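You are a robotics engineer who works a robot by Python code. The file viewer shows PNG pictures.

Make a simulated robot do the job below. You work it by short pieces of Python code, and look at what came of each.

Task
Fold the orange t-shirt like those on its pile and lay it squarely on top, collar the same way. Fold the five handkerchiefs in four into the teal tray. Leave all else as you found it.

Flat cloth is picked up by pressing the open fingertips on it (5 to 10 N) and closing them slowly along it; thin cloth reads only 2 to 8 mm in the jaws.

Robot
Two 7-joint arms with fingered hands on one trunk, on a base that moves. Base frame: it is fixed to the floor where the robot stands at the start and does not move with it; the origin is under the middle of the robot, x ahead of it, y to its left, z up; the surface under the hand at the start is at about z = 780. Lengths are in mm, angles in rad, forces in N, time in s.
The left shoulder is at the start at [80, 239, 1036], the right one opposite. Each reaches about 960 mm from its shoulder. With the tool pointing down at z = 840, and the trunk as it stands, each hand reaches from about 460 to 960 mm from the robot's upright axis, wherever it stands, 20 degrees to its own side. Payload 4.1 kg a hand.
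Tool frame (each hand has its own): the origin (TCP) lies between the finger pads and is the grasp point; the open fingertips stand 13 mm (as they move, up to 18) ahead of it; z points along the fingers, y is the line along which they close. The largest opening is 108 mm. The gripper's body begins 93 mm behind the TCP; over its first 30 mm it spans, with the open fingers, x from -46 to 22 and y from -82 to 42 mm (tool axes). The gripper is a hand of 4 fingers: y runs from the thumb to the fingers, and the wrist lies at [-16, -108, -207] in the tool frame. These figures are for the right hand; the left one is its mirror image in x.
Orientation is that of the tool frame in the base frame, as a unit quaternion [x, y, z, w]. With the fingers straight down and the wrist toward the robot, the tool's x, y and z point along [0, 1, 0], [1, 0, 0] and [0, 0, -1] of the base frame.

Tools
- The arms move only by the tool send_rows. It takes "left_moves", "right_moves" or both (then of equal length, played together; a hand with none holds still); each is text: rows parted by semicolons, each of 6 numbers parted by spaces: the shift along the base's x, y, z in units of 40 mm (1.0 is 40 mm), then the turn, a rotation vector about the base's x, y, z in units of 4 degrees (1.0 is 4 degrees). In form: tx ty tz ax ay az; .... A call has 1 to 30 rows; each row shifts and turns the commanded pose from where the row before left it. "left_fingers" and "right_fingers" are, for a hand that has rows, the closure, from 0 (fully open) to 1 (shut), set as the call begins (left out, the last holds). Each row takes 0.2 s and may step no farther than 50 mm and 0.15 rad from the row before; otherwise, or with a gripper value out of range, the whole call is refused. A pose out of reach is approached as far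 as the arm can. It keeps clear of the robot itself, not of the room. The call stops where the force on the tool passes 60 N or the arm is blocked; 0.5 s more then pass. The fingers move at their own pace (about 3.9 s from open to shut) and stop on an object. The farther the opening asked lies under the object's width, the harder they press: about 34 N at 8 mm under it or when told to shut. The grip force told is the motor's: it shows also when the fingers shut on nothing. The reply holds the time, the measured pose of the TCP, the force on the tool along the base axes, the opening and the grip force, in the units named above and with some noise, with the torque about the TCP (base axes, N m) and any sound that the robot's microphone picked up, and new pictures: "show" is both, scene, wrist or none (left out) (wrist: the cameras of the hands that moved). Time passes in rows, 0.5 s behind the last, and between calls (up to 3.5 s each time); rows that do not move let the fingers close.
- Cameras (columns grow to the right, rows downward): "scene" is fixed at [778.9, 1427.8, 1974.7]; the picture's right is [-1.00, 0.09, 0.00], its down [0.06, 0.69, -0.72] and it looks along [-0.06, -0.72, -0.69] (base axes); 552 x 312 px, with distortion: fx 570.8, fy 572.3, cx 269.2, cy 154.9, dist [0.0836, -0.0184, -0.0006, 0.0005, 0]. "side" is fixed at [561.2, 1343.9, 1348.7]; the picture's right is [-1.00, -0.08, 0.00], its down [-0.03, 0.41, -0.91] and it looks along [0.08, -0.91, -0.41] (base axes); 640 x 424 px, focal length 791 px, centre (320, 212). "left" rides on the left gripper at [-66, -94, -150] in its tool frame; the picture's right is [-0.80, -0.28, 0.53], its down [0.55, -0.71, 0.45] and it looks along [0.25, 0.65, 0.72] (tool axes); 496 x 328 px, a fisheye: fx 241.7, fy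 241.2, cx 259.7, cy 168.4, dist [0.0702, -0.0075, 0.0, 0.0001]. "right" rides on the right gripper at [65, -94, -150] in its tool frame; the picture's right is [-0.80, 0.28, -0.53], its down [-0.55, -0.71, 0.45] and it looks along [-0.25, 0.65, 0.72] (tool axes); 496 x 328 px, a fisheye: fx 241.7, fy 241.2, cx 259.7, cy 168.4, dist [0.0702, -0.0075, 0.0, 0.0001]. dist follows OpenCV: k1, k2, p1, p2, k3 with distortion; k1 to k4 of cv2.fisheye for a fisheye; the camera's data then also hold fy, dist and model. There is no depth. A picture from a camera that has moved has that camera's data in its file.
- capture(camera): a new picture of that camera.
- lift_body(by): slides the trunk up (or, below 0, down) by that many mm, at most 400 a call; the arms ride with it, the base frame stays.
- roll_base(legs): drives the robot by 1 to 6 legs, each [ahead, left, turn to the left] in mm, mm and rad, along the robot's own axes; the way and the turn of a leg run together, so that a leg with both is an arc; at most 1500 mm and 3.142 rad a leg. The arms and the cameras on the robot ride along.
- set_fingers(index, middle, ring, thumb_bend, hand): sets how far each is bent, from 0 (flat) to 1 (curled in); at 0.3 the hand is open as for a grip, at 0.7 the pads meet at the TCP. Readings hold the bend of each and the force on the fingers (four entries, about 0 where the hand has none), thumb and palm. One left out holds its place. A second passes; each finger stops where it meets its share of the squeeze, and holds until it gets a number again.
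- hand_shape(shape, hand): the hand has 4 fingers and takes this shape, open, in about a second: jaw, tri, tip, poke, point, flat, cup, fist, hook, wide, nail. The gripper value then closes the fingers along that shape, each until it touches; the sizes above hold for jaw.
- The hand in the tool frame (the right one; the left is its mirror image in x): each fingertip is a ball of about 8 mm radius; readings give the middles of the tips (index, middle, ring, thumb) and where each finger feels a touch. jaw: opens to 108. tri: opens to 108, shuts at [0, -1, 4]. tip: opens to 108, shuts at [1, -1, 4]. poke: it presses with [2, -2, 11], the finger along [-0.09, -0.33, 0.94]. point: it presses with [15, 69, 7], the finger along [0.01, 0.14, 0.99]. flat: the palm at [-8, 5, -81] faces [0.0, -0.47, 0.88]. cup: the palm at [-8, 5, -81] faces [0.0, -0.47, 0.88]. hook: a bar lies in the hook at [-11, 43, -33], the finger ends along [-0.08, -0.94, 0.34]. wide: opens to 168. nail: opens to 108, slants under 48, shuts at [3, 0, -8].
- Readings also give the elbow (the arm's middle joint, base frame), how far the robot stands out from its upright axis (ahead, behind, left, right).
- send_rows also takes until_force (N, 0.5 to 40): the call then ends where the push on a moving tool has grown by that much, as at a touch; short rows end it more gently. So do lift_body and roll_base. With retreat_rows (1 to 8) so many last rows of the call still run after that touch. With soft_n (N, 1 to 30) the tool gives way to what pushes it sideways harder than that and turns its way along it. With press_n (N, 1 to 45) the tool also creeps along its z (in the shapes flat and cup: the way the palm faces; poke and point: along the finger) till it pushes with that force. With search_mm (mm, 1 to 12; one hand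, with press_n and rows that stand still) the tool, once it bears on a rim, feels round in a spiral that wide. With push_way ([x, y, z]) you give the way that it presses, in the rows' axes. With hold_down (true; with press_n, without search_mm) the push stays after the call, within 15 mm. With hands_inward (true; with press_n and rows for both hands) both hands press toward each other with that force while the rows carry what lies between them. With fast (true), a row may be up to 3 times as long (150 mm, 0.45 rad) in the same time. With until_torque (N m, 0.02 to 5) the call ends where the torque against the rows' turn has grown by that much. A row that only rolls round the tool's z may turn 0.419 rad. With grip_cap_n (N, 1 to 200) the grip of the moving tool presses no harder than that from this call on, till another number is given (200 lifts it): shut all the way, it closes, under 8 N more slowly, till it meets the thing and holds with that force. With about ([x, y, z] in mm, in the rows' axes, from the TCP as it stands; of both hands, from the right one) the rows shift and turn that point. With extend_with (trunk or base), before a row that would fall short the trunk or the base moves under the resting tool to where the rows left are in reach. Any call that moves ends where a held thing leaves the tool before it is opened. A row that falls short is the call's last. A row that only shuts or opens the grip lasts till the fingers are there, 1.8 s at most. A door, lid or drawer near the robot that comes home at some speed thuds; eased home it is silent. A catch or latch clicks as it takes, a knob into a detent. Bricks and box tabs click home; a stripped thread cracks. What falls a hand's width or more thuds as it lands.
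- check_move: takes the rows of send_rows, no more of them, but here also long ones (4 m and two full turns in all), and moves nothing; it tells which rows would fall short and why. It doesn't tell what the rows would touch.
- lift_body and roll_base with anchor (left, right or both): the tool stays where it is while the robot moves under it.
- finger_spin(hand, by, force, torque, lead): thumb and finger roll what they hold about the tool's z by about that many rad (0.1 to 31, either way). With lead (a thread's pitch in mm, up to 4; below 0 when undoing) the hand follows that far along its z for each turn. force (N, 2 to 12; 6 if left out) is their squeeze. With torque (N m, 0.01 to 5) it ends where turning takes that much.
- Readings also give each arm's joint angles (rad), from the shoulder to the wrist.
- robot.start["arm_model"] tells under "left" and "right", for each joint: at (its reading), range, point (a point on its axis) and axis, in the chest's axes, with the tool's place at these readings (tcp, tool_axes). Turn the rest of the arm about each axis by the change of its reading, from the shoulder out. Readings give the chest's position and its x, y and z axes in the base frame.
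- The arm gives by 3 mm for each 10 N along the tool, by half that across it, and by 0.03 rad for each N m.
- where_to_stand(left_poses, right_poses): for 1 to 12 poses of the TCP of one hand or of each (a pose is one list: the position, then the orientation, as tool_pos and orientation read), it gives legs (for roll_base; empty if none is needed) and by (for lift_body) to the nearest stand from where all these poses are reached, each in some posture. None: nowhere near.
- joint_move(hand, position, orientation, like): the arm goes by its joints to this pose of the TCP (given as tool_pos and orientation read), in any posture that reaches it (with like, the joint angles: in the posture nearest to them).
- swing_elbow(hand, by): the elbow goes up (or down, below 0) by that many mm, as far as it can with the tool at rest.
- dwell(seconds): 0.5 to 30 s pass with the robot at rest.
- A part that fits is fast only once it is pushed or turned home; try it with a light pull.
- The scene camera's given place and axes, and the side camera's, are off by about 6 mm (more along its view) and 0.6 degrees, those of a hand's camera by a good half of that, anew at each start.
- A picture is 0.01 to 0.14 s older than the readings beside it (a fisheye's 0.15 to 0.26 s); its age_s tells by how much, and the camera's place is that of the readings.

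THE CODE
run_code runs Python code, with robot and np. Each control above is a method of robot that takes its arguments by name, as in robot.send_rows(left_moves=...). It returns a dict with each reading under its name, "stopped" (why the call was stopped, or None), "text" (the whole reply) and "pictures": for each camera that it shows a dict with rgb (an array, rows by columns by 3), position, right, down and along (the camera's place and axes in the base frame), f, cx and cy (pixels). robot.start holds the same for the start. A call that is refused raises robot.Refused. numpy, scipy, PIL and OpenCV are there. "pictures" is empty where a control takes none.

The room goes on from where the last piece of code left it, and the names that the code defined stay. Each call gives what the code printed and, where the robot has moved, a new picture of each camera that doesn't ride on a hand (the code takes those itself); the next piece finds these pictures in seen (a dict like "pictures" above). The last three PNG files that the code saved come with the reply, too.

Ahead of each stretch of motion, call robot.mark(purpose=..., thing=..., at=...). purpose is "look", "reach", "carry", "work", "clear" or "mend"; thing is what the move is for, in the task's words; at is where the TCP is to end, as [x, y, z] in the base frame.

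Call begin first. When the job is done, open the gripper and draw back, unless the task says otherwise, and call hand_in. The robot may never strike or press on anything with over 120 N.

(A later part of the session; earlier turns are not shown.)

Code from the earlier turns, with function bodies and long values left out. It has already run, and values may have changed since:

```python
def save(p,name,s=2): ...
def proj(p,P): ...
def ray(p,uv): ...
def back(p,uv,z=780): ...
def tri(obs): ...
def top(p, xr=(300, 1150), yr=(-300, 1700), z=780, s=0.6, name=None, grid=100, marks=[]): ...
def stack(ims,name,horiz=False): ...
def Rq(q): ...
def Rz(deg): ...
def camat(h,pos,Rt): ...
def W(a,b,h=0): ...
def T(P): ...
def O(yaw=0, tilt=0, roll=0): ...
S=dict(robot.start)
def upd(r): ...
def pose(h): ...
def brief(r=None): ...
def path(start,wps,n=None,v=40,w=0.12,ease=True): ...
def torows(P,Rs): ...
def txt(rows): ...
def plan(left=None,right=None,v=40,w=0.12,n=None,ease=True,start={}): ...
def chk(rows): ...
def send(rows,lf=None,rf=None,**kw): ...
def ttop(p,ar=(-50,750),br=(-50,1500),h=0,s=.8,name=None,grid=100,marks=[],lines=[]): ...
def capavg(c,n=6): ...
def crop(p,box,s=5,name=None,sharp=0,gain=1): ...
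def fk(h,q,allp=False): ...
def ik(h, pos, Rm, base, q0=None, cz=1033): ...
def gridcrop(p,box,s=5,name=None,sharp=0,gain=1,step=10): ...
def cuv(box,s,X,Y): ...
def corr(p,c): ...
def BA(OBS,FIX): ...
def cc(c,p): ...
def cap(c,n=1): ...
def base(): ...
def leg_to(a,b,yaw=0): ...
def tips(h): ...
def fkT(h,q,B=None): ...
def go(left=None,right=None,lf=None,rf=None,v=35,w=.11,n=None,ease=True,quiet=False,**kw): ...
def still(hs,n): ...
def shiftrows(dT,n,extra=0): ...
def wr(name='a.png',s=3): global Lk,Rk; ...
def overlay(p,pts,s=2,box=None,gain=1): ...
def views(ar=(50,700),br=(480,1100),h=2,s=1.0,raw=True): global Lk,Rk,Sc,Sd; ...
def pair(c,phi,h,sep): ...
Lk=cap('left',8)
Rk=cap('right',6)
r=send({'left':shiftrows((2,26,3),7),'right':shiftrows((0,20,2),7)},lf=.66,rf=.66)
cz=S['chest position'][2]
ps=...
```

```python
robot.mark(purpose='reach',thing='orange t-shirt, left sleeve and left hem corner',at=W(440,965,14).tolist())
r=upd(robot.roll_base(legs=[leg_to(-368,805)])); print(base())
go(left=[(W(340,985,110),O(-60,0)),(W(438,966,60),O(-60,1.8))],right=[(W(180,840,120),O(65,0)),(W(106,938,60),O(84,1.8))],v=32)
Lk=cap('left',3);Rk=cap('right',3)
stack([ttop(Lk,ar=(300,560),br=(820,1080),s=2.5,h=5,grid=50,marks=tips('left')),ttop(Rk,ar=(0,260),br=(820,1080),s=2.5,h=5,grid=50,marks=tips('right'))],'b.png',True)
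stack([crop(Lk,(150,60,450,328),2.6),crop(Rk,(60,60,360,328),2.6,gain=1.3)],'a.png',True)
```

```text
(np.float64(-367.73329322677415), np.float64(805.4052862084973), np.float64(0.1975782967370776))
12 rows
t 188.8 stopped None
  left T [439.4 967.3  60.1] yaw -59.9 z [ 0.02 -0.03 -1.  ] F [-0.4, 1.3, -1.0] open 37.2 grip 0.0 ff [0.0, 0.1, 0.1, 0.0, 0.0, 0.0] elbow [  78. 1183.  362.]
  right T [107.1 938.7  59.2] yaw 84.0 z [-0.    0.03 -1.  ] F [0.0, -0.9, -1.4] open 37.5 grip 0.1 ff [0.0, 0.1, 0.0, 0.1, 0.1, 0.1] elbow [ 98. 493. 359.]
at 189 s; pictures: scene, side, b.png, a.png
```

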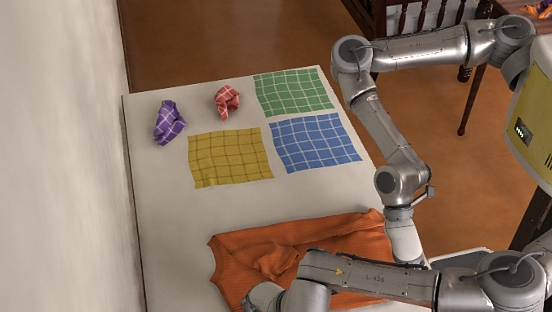

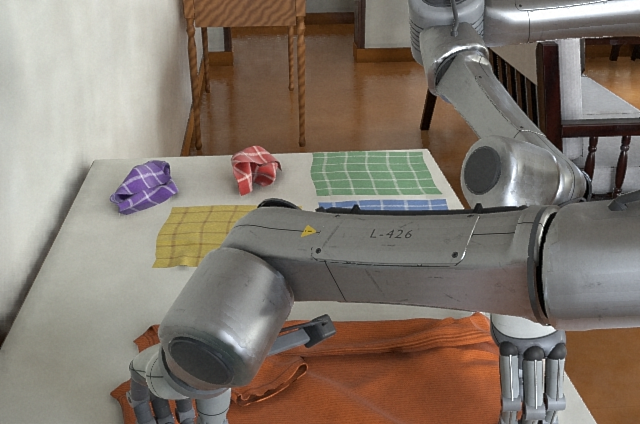

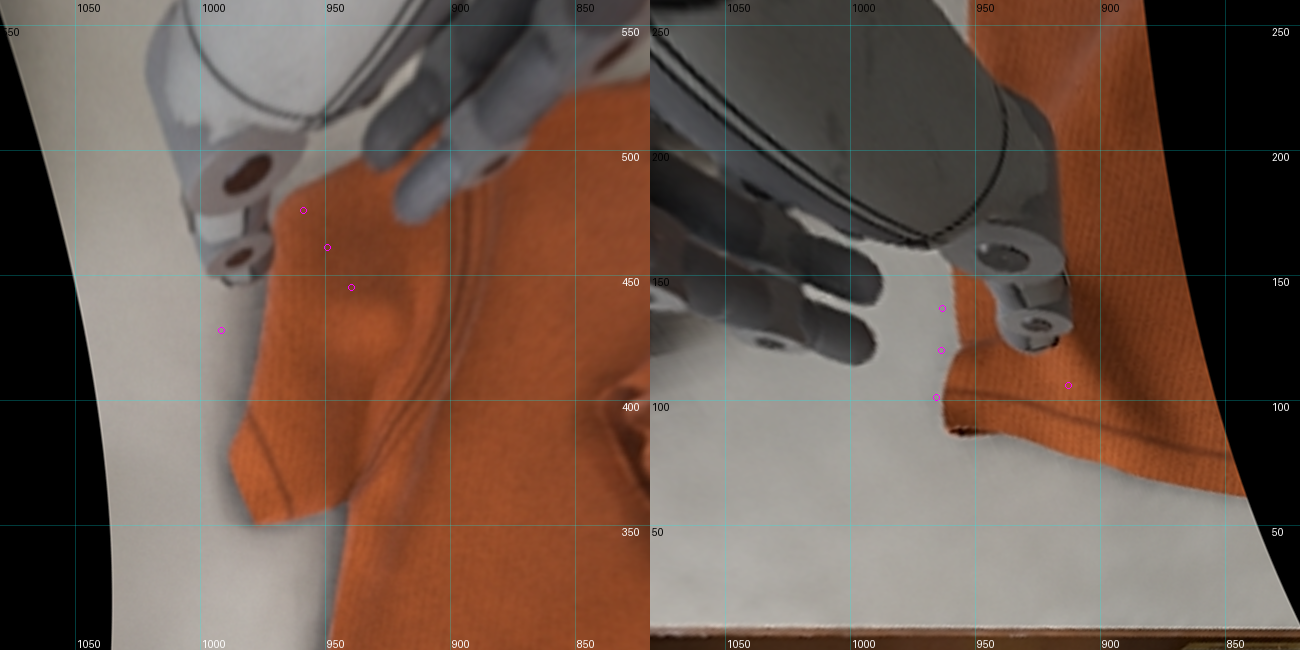

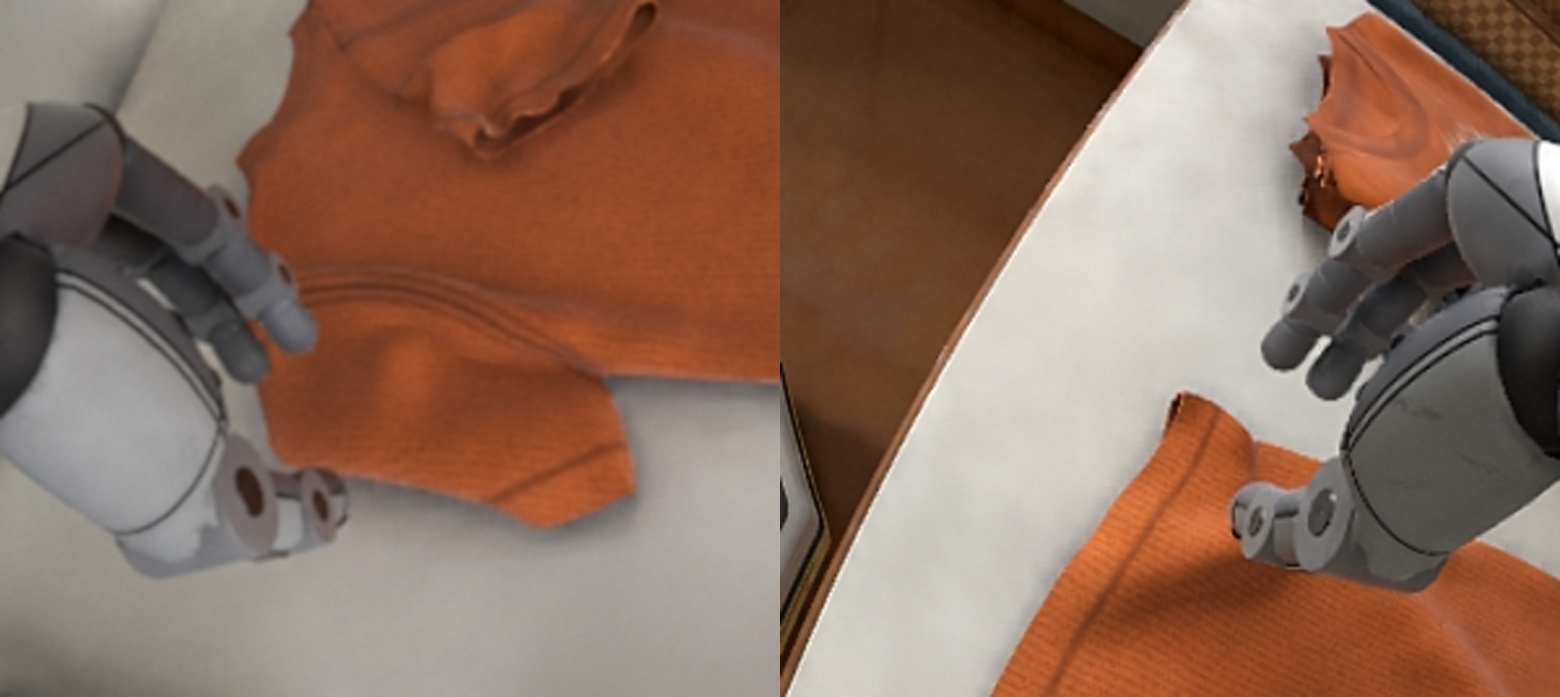

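```python
go(left=[(W(441,956,16),O(-60,1.8))],right=[(W(107,934,16),O(84,1.8))],v=20)
r=send(still(('left','right'),3),press_n=7); brief(r)
r=send({'left':shiftrows((6,-13,0),6,3),'right':shiftrows((-1,-14,0),6,3)},lf=1,rf=1,press_n=7); brief(r)
robot.mark(purpose='work',thing='orange t-shirt, fold left side in',at=W(432,765,25).tolist())
go(left=[(W(445,925,60),O(-60,2)),(W(440,868,100),O(-58,6))],right=[(W(104,912,40),O(84,4)),(W(101,890,55),O(84,8))],v=18)
views(ar=(-30,620),br=(500,1130),s=1.0,h=3)
```

```text
3 rows
t 189.8 stopped None
  left T [441.2 955.9  15.4] yaw -59.9 z [ 0.02 -0.03 -1.  ] F [-0.2, 2.1, 0.7] open 37.2 grip 0.0 ff [0.0, 0.0, 0.0, 0.0, 0.0, 0.1] elbow [  83. 1160.  335.]
  right T [106.6 933.2  16.2] yaw 84.1 z [ 0.    0.03 -1.  ] F [1.6, -1.4, -1.7] open 37.5 grip 0.0 ff [0.0, 0.1, 0.0, 0.0, 0.1, 0.0] elbow [ 92. 491. 323.]
t 190.9 stopped None
  left T [441.4 955.   12.3] yaw -59.9 z [ 0.02 -0.03 -1.  ] F [-1.7, 2.3, 6.2] open 37.5 grip 0.1 ff [0.0, 0.1, 0.1, 0.0, 3.2, 0.1] elbow [  83. 1156.  331.]
  right T [106.8 933.8  11.9] yaw 84.1 z [ 0.01  0.02 -1.  ] F [2.7, -1.7, 7.9] open 38.2 grip 0.1 ff [0.0, 0.0, 0.0, 0.0, 0.0, 0.1] elbow [ 91. 493. 320.]
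t 193.2 stopped None
  left T [448.  942.   13.4] yaw -59.8 z [ 0.02 -0.03 -1.  ] F [0.3, 1.6, 8.9] open 0.0 grip 34.1 ff [0.0, 0.0, 0.0, 0.1, 0.0, 0.1] elbow [  88. 1141.  328.]
  right T [105.9 920.   11.6] yaw 84.1 z [ 0.01  0.03 -1.  ] F [2.9, -1.4, 5.9] open 0.0 grip 34.1 ff [0.0, 0.0, 0.0, 0.0, 0.0, 0.1] elbow [ 88. 479. 320.]
8 rows
t 195.5 stopped None
  left T [439.5 868.   95.8] yaw -58.2 z [ 0.05 -0.08 -1.  ] F [0.8, 0.8, -0.7] open 0.0 grip 34.3 ff [0.1, 0.1, 0.0, 0.1, 0.0, 0.1] elbow [  92. 1148.  387.]
  right T [101.4 889.5  51.8] yaw 84.1 z [ 0.01  0.14 -0.99] F [0.9, 1.0, -2.4] open 0.0 grip 33.6 ff [0.1, 0.0, 0.0, 0.1, 0.0, 0.0] elbow [ 70. 422. 330.]
at 196 s; pictures: scene, side, a.png, b.png
```

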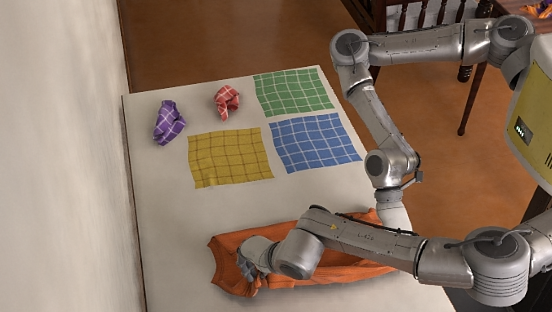

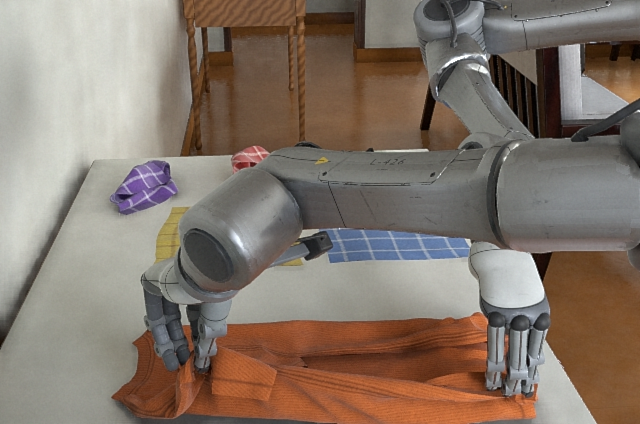

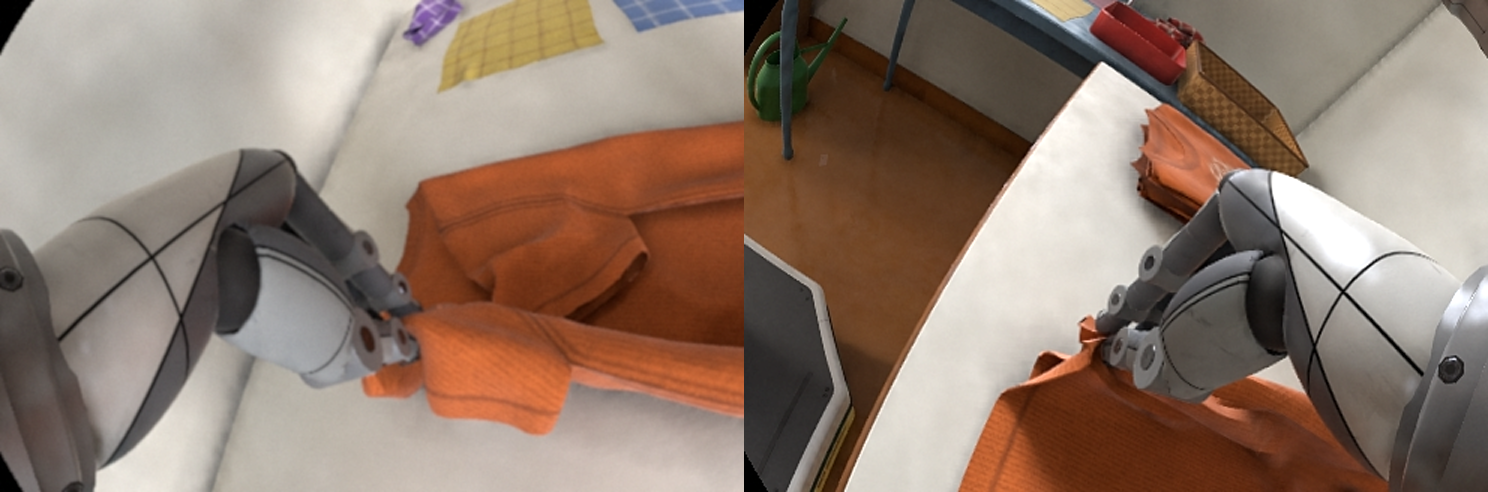

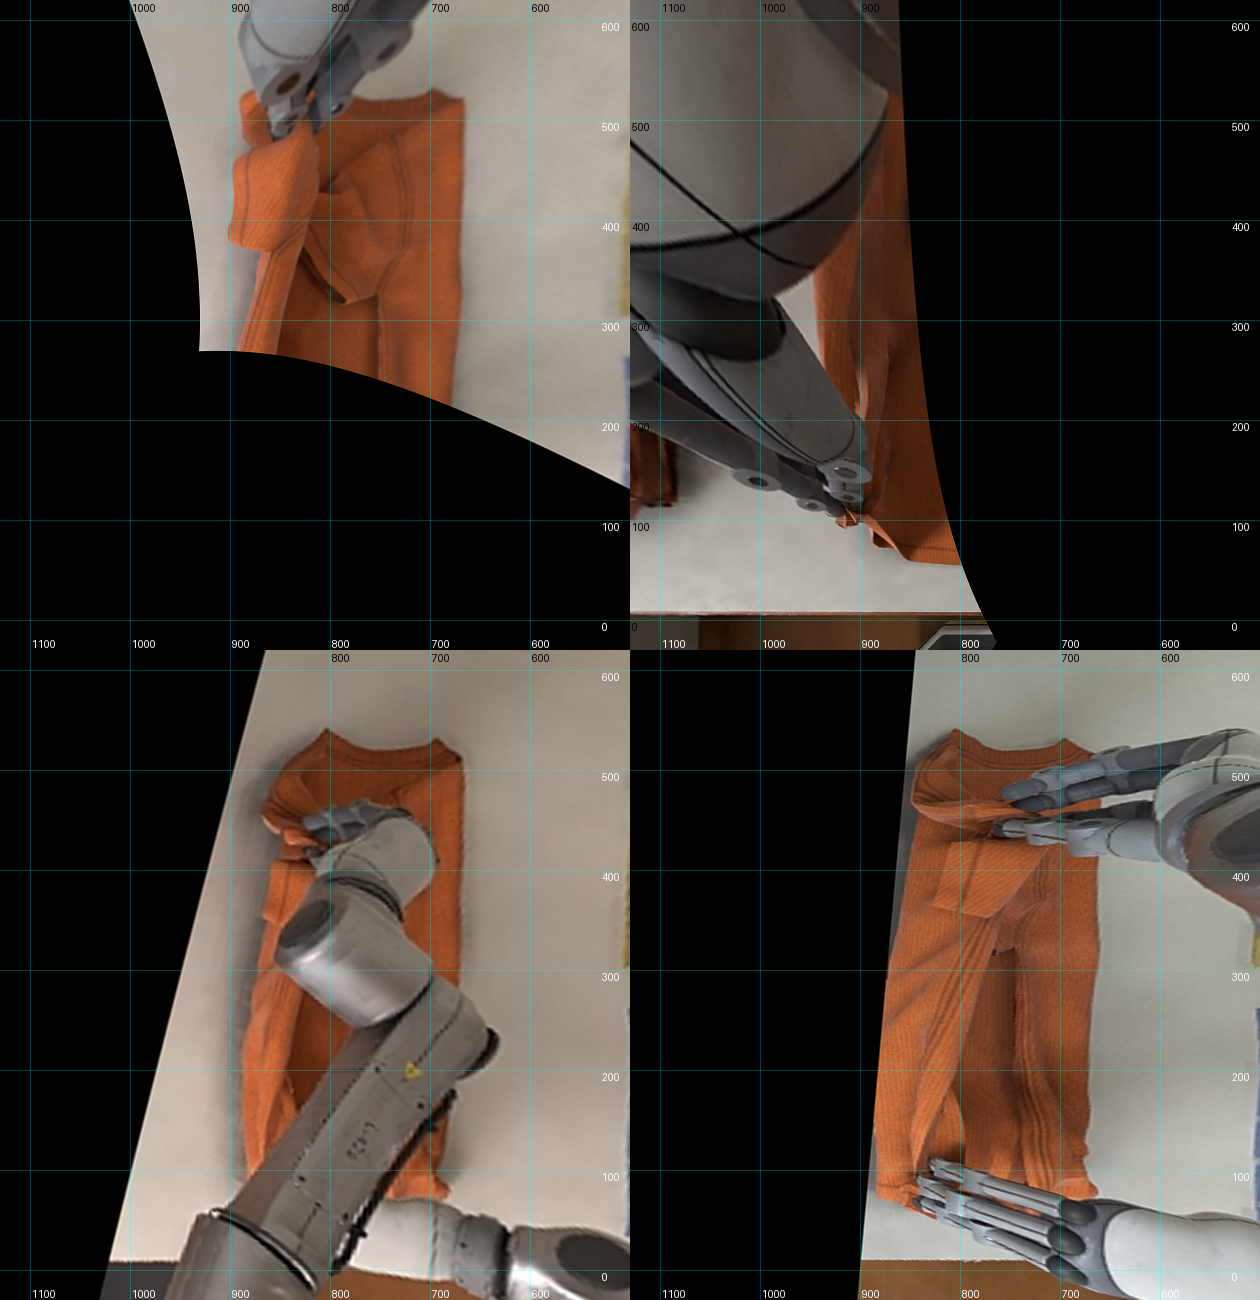

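```python
go(left=[(W(435,825,75),O(-57,4)),(W(431,786,30),O(-55,0))],right=[(W(98,866,46),O(84,16)),(W(95,845,28),O(84,25))],v=15)
r=send({'left':shiftrows((-2,-38,0),8),'right':shiftrows((-2,-30,2),8)},lf=.64,rf=.64); brief(r)
robot.mark(purpose='clear',thing='orange t-shirt, left flap',at=W(400,860,130).tolist())
go(left=[(W(428,742,80),O(-52,0)),(W(350,900,140),O(-15,0))],right=[(W(93,805,75),O(80,18)),(W(220,640,150),O(15,0))],v=32)
views(ar=(-30,620),br=(500,1130),s=1.0,h=5)
```

```text
9 rows
t 198.9 stopped None
  left T [430.3 785.7  30. ] yaw -55.1 z [ 0. -0. -1.] F [1.2, 1.2, 2.0] open 0.0 grip 33.8 ff [0.0, 0.0, 0.1, 0.0, 0.0, 0.0] elbow [ 104. 1059.  358.]
  right T [ 94.  846.   28.2] yaw 84.0 z [ 0.05  0.42 -0.91] F [0.8, -0.4, 0.3] open 0.0 grip 34.1 ff [0.1, 0.0, 0.1, 0.0, 0.1, 0.0] elbow [ -2. 341. 256.]
t 201.2 stopped None
  left T [428.2 748.3  29.2] yaw -55.1 z [ 0. -0. -1.] F [0.1, 0.3, 1.2] open 40.0 grip 0.1 ff [0.0, 0.0, 0.1, 0.1, 0.0, 0.0] elbow [ 105. 1026.  356.]
  right T [ 92.4 816.1  30. ] yaw 83.9 z [ 0.05  0.42 -0.91] F [3.0, 0.1, -0.6] open 39.8 grip 0.0 ff [0.0, 0.1, 0.1, 0.0, 0.0, 0.0] elbow [-13. 320. 274.]
14 rows
t 204.6 stopped None
  left T [349.3 899.9 140.5] yaw -15.0 z [-0.01  0.   -1.  ] F [0.6, 0.2, -1.2] open 40.0 grip 0.0 ff [0.0, 0.1, 0.0, 0.0, 0.0, 0.0] elbow [  62. 1187.  509.]
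  right T [220.  639.9 150.1] yaw 15.0 z [ 0. -0. -1.] F [0.1, 0.4, -1.0] open 39.5 grip 0.1 ff [0.0, 0.0, 0.0, 0.0, 0.1, 0.0] elbow [-23. 285. 374.]
at 205 s; pictures: scene, side, a.png, b.png
```

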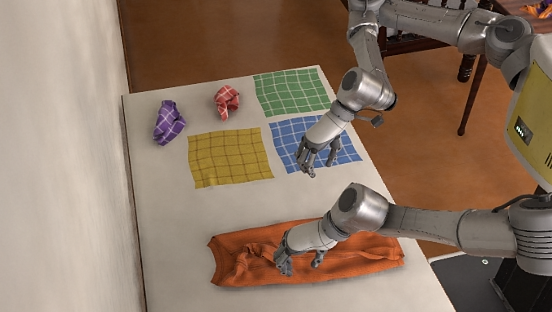

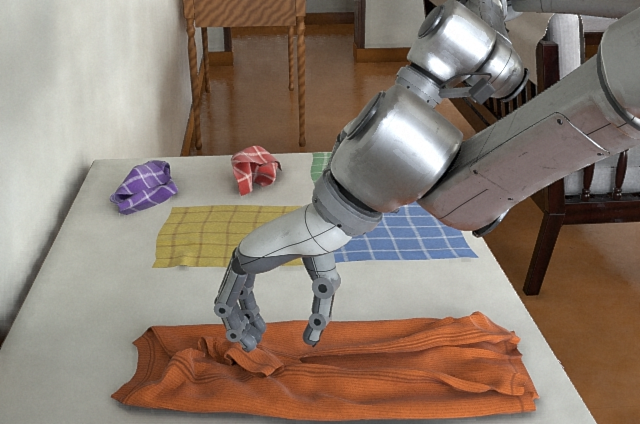

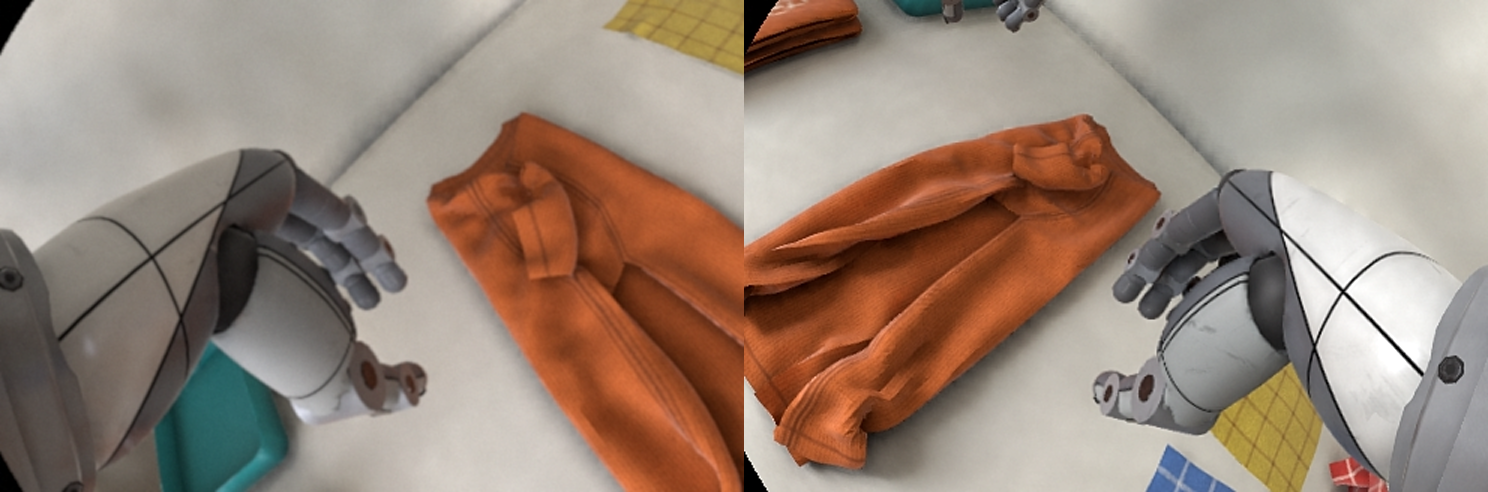

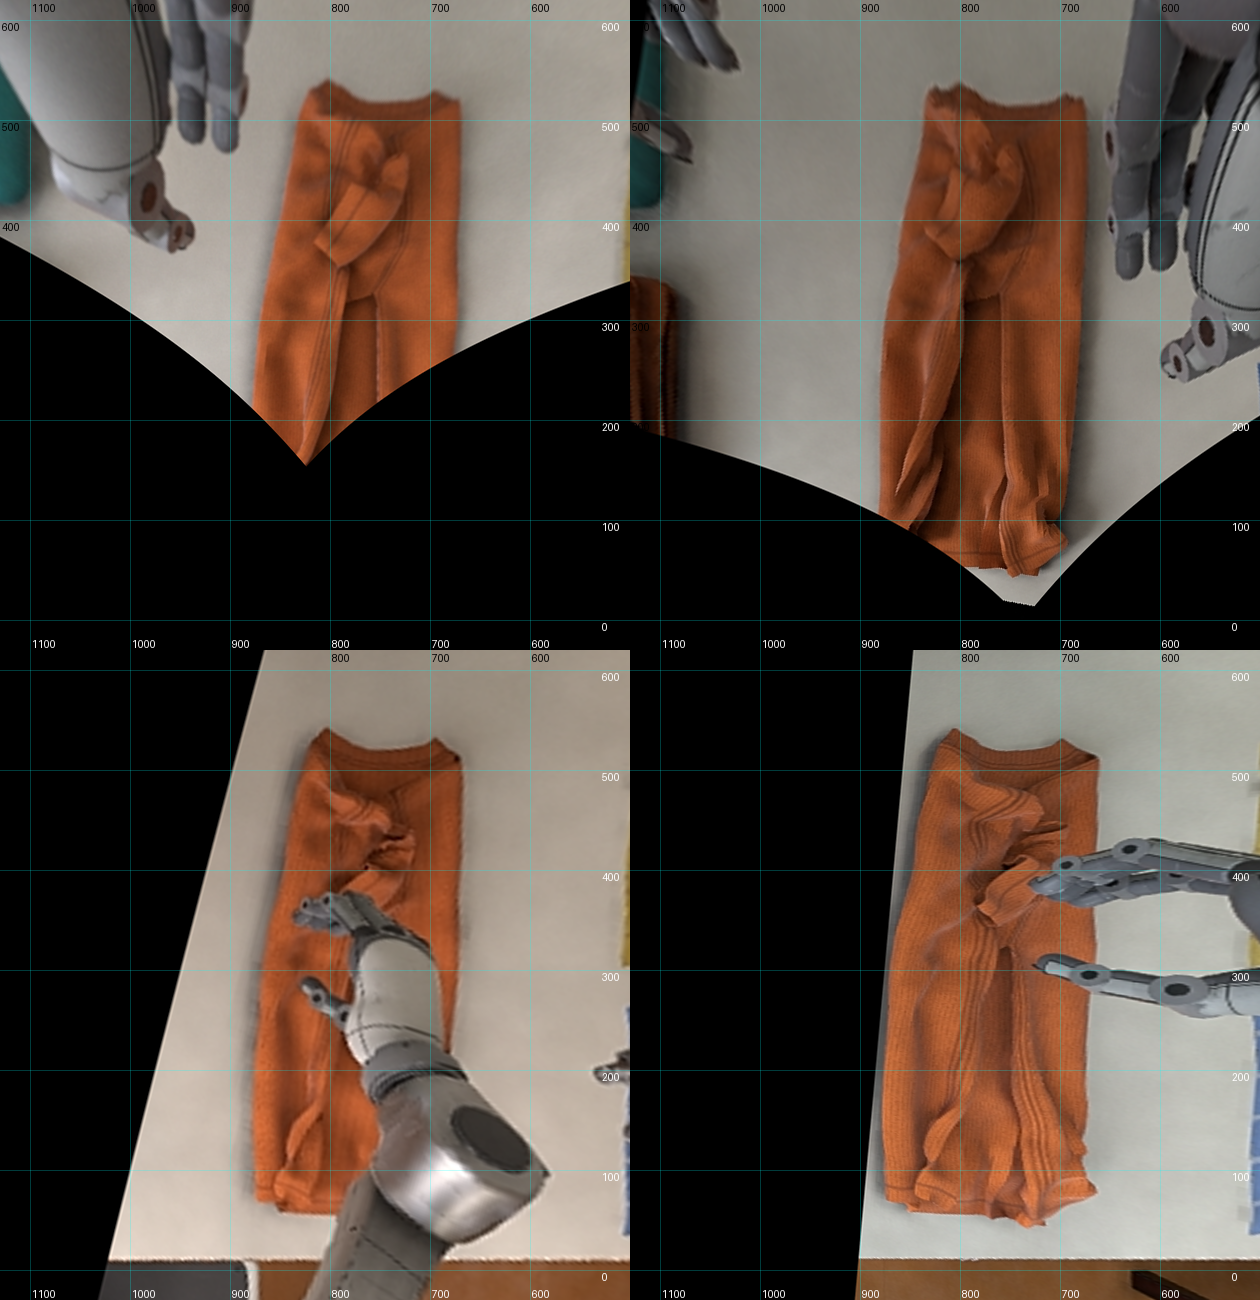

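```python
Lk=cap('left',10); Rk=cap('right',8); Sc=cap('scene',8); Sd=cap('side',8)
stack([gridcrop(Lk,(275,65,440,215),5,None,.9,1.3),gridcrop(Rk,(150,60,290,170),6,None,.3,1.5)],'a.png',True)
stack([gridcrop(Sd,(105,310,330,424),4.5,None,.3,1.3),gridcrop(Sc,(200,220,300,300),6.5,None,.4,1.3)],'b.png',True)
```

```text
at 205 s; pictures: a.png, b.png
```

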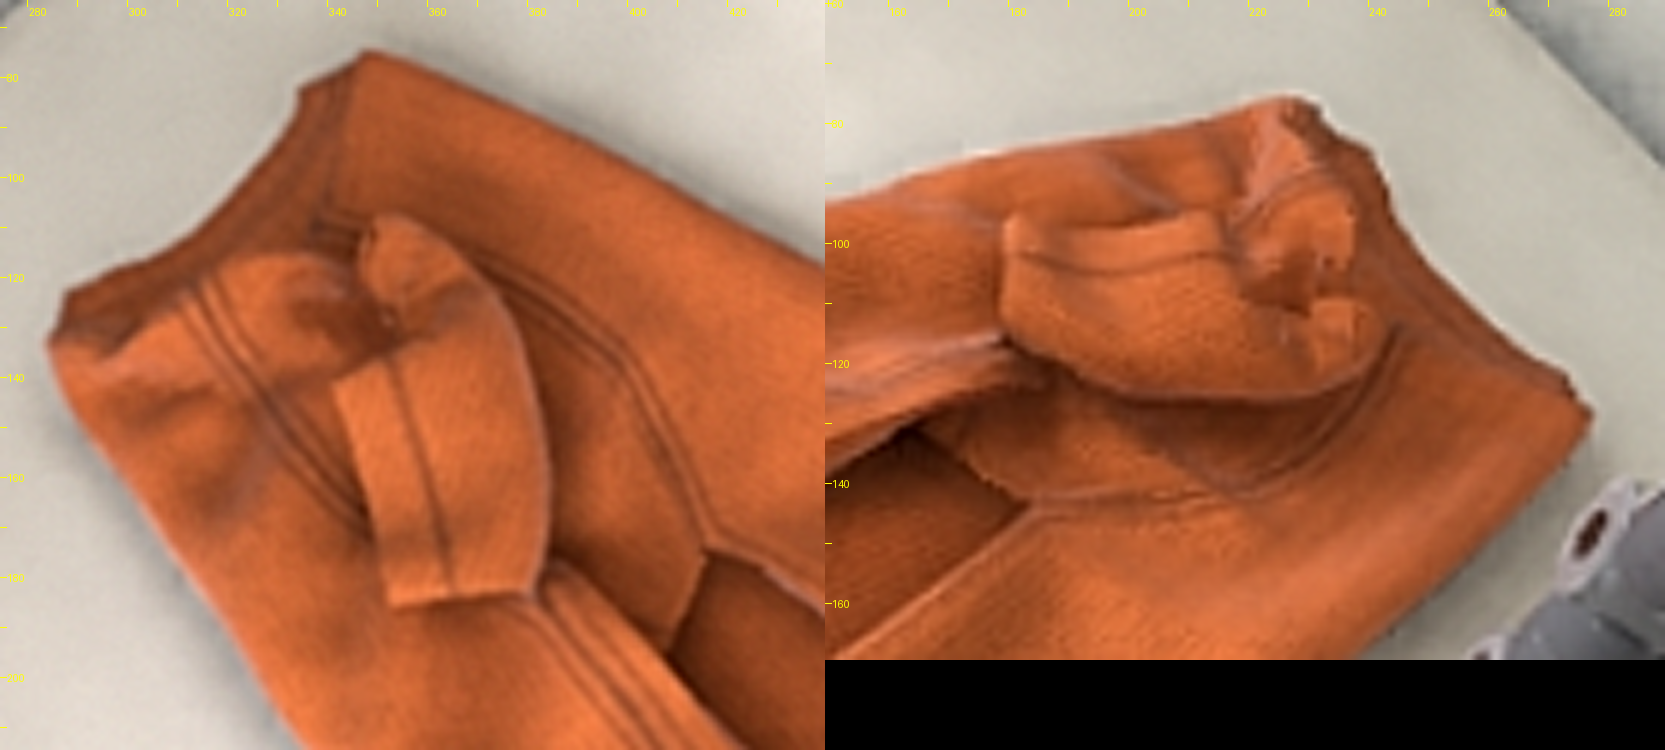

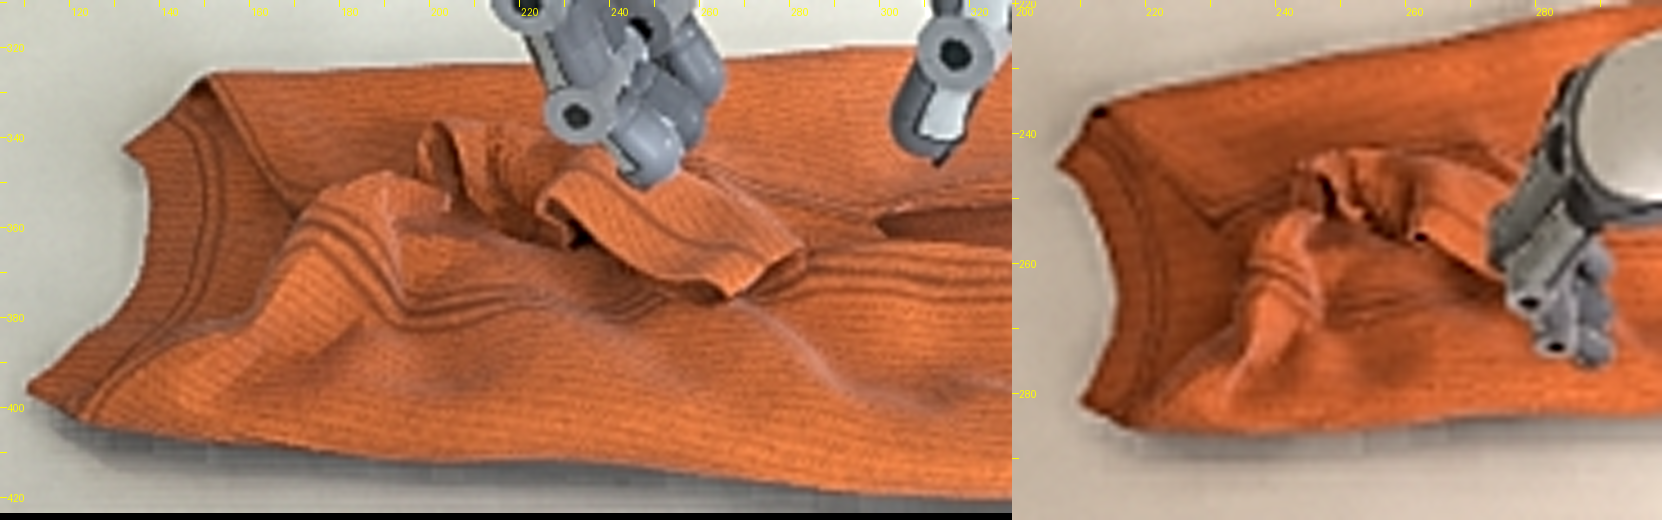

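```python
brief()
views((0,700),(560,1000),5,1.0)
```

```text
t 204.6 stopped None
  left T [349.3 899.9 140.5] yaw -15.0 z [-0.01  0.   -1.  ] F [0.6, 0.2, -1.2] open 40.0 grip 0.0 ff [0.0, 0.1, 0.0, 0.0, 0.0, 0.0] elbow [  62. 1187.  509.]
  right T [220.  639.9 150.1] yaw 15.0 z [ 0. -0. -1.] F [0.1, 0.4, -1.0] open 39.5 grip 0.1 ff [0.0, 0.0, 0.0, 0.0, 0.1, 0.0] elbow [-23. 285. 374.]
at 205 s; pictures: a.png, b.png
```

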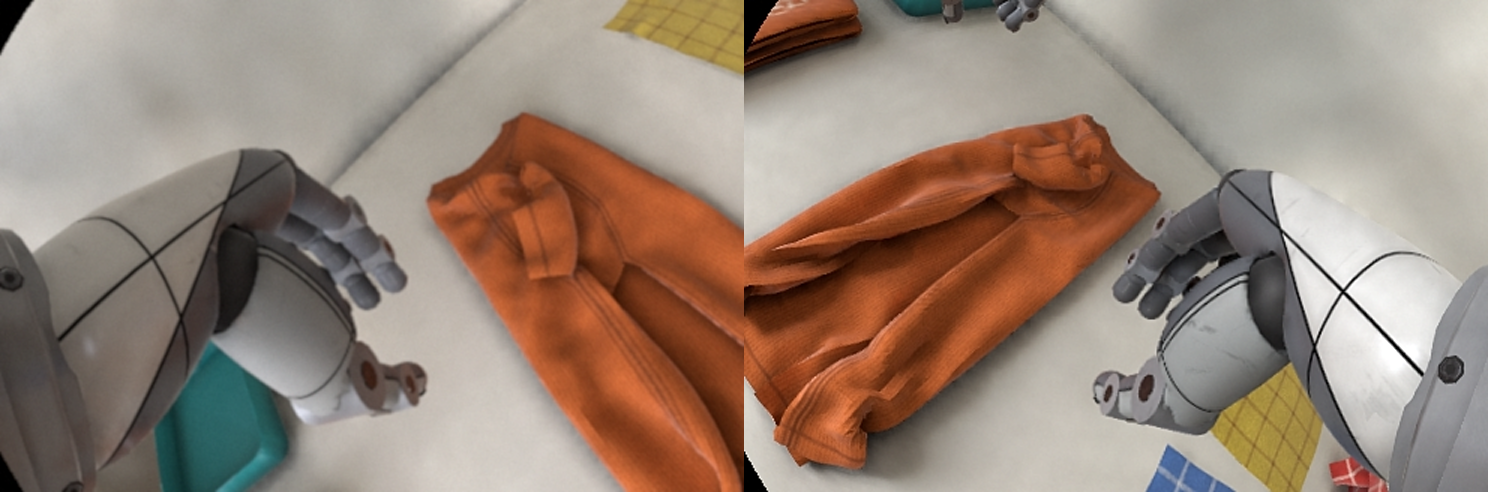

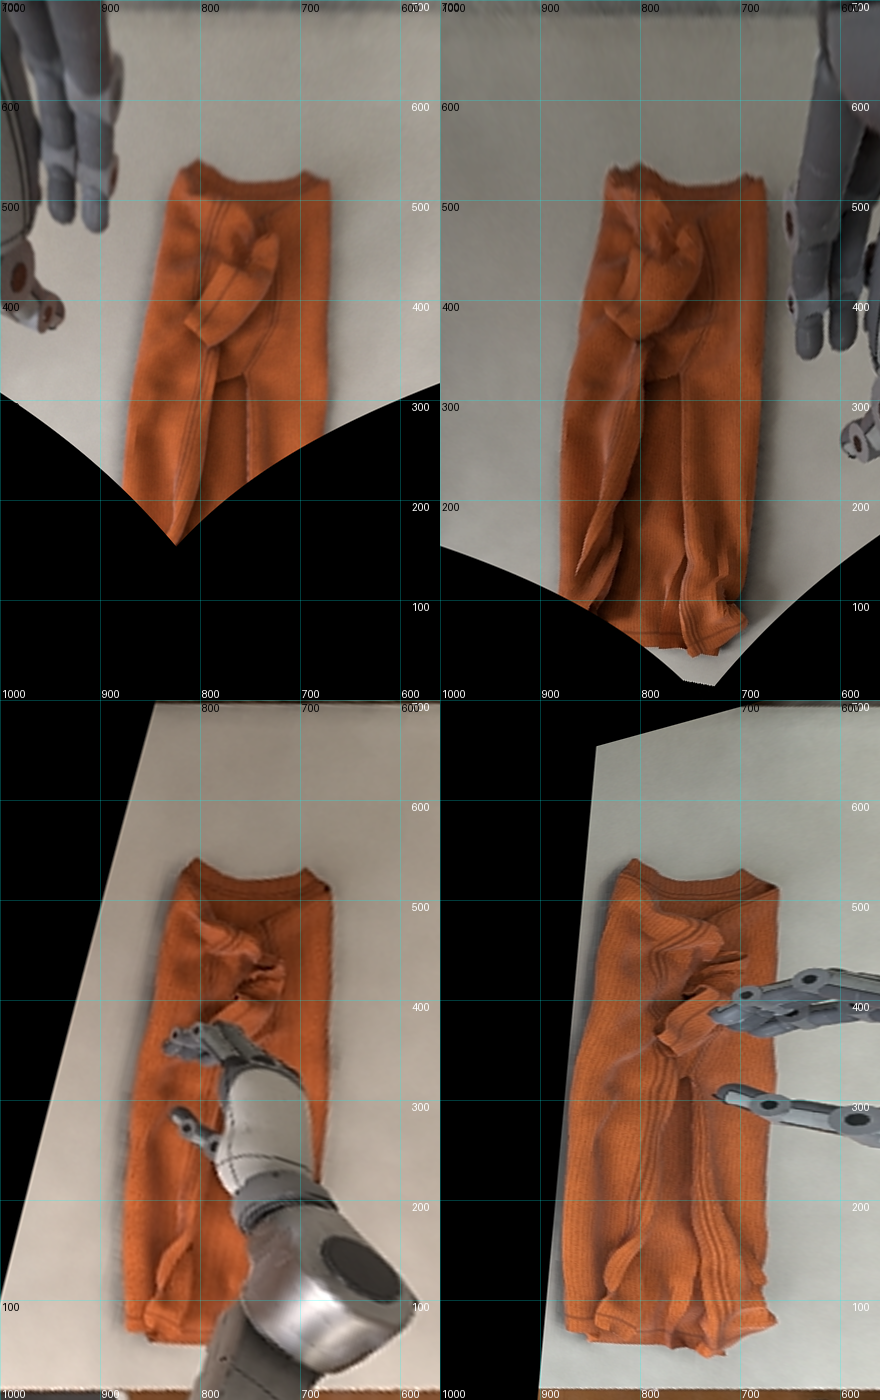

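```python
Lk=cap('left',5);Rk=cap('right',5);Sd=cap('side',5);Sc=cap('scene',5)
stack([gridcrop(Lk,(275,65,445,225),4.5),gridcrop(Rk,(140,60,290,180),5)],'a.png',True) if False else None
import inspect
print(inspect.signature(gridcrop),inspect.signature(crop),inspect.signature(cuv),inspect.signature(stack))
stack([crop(Lk,(275,65,445,225),4.5),crop(Rk,(140,50,290,190),5.1,gain=1.3)],'a.png',True)
u=proj(Sd,W(430,770,15)); v=proj(Sc,W(430,770,15)); print(u,v)
stack([crop(Sd,(int(u[0])-90,int(u[1])-60,int(u[0])+90,int(u[1])+60),4.5),crop(Sc,(int(v[0])-60,int(v[1])-45,int(v[0])+60,int(v[1])+45),6)],'b.png',True)
```

```text
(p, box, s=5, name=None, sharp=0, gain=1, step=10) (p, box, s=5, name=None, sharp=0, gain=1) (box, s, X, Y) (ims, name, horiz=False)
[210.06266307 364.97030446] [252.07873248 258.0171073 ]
at 205 s; pictures: a.png, b.png
```

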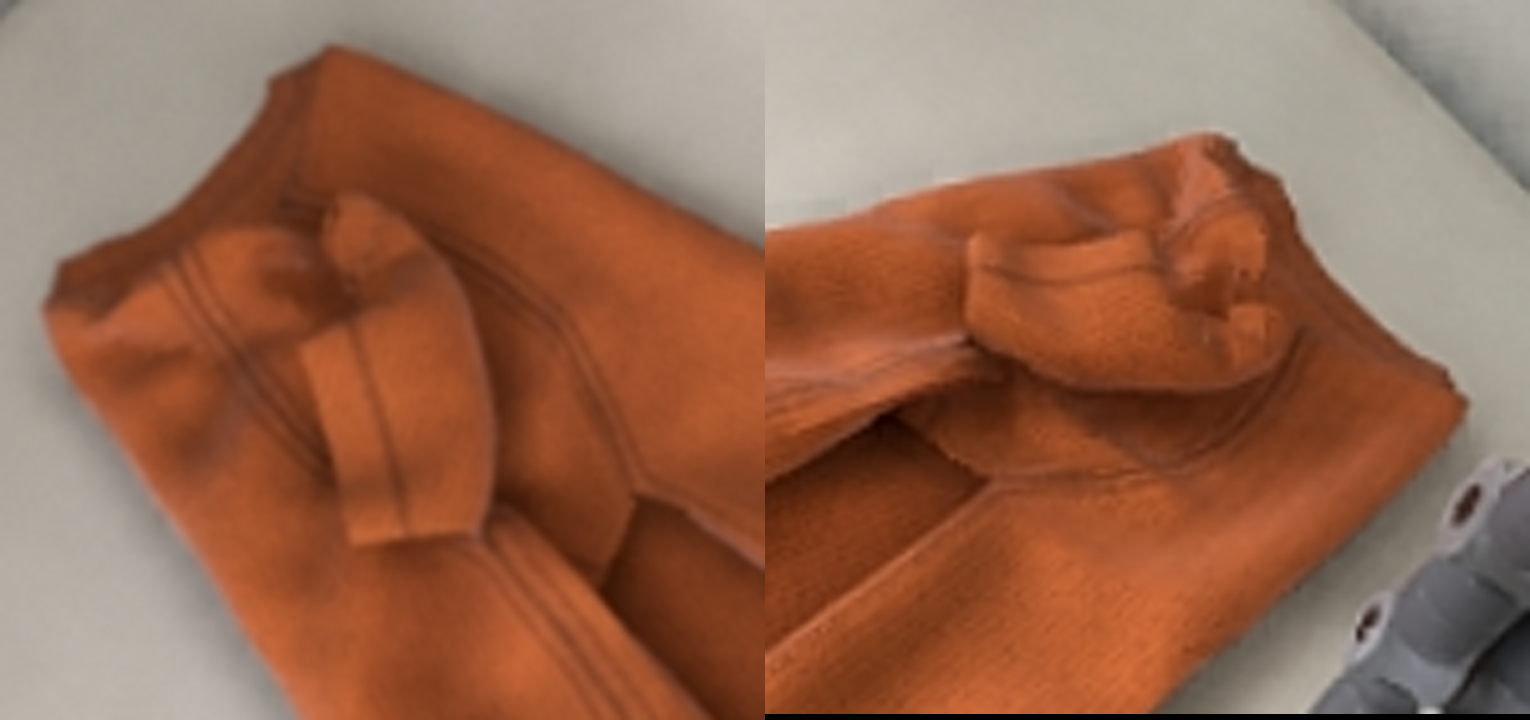

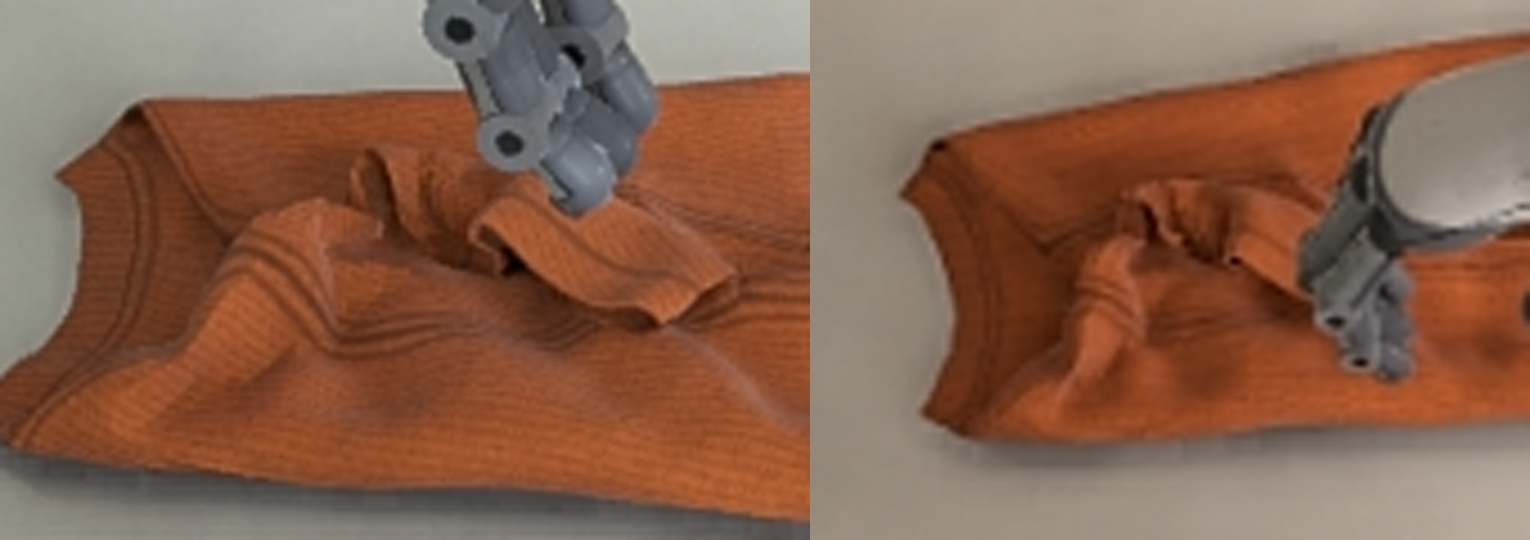

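```python
RL=O(-20,1.8);RR=O(20,1.8)
robot.mark(purpose="reach",thing="orange t-shirt",at=list(W(448,814,16)))
go(left=[(W(425,835,75),RL),(W(448,814,38),RL),(W(448,814,17),RL)],right=[(W(410,690,85),RR),(W(448,703,38),RR),(W(448,703,17),RR)],v=35)
robot.mark(purpose="work",thing="orange t-shirt",at=list(W(450,850,13)))
r=send(still(['left','right'],3),press_n=6); brief(r)
wr('a.png')
```

```text
10 rows
t 207.2 stopped None
  left T [448.  814.4  17.2] yaw -19.9 z [ 0.03 -0.01 -1.  ] F [0.7, 0.2, 2.0] open 40.0 grip 0.1 ff [0.0, 0.1, 0.1, 0.0, 0.0, 0.0] elbow [ 106. 1064.  383.]
  right T [447.5 703.5  16.1] yaw 19.7 z [ 0.03  0.01 -1.  ] F [1.0, 0.6, -1.9] open 39.5 grip 0.1 ff [0.0, 0.0, 0.1, 0.0, 0.1, 0.0] elbow [ 71. 448. 290.]
t 208.3 stopped None
  left T [447.  814.6  16.2] yaw -19.9 z [ 0.03 -0.01 -1.  ] F [1.1, 0.3, 5.3] open 37.0 grip 0.1 ff [0.0, 0.0, 0.0, 0.0, 0.0, 0.0] elbow [ 107. 1062.  382.]
  right T [448.4 703.4  13. ] yaw 19.7 z [ 0.03  0.01 -1.  ] F [-0.6, -0.2, 7.6] open 40.2 grip 0.1 ff [0.0, 0.0, 0.1, 0.0, 0.1, 0.1] elbow [ 71. 451. 288.]
at 208 s; pictures: scene, side, a.png
```

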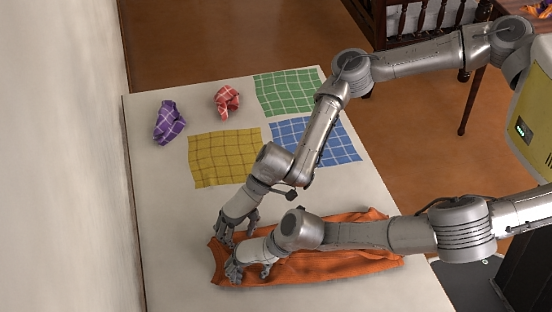

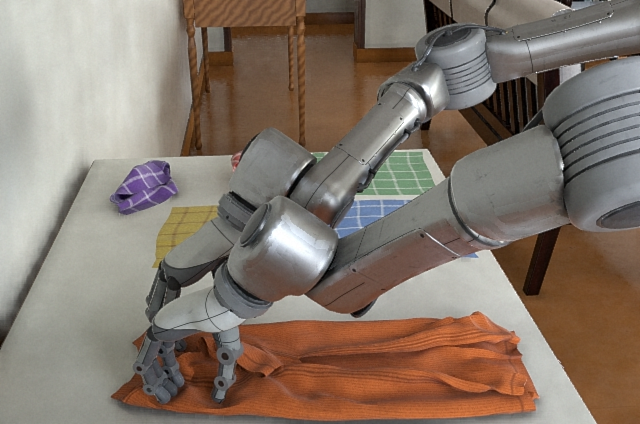

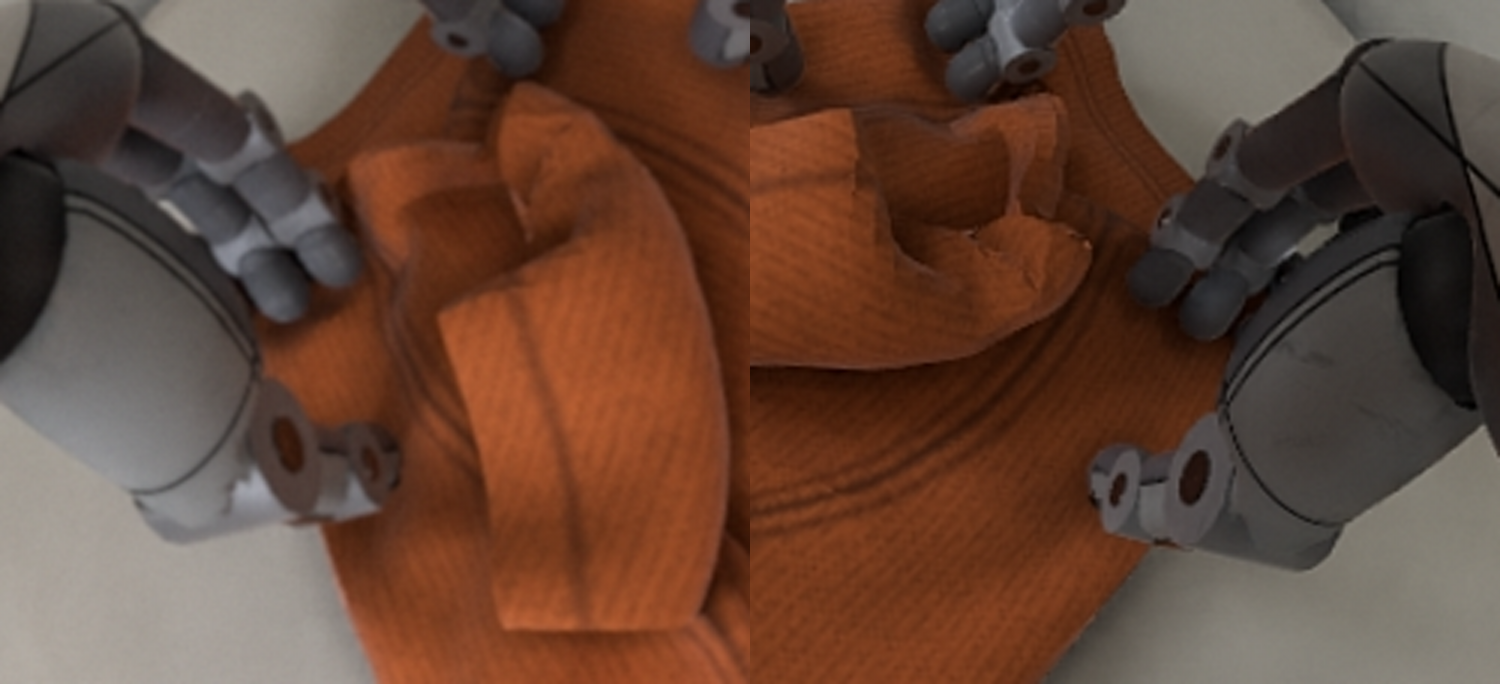

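```python
rows={'left':shiftrows((3,40,0),6),'right':shiftrows((-2,-26,0),6)}
r=send(rows,press_n=5); brief(r)
views((250,600),(600,950),5,1.5)
```

```text
t 210.0 stopped None
  left T [450.7 854.2  14. ] yaw -19.9 z [ 0.03 -0.01 -1.  ] F [0.4, -0.7, 1.5] open 39.8 grip 0.0 ff [0.0, 0.1, 0.1, 0.0, 0.0, 0.1] elbow [ 103. 1093.  382.]
  right T [446.9 680.2  12.9] yaw 19.7 z [ 0.03  0.01 -1.  ] F [1.1, 3.0, 3.8] open 40.0 grip 0.1 ff [0.1, 0.0, 0.0, 0.1, 0.0, 0.0] elbow [ 65. 433. 289.]
at 210 s; pictures: scene, side, a.png, b.png
```

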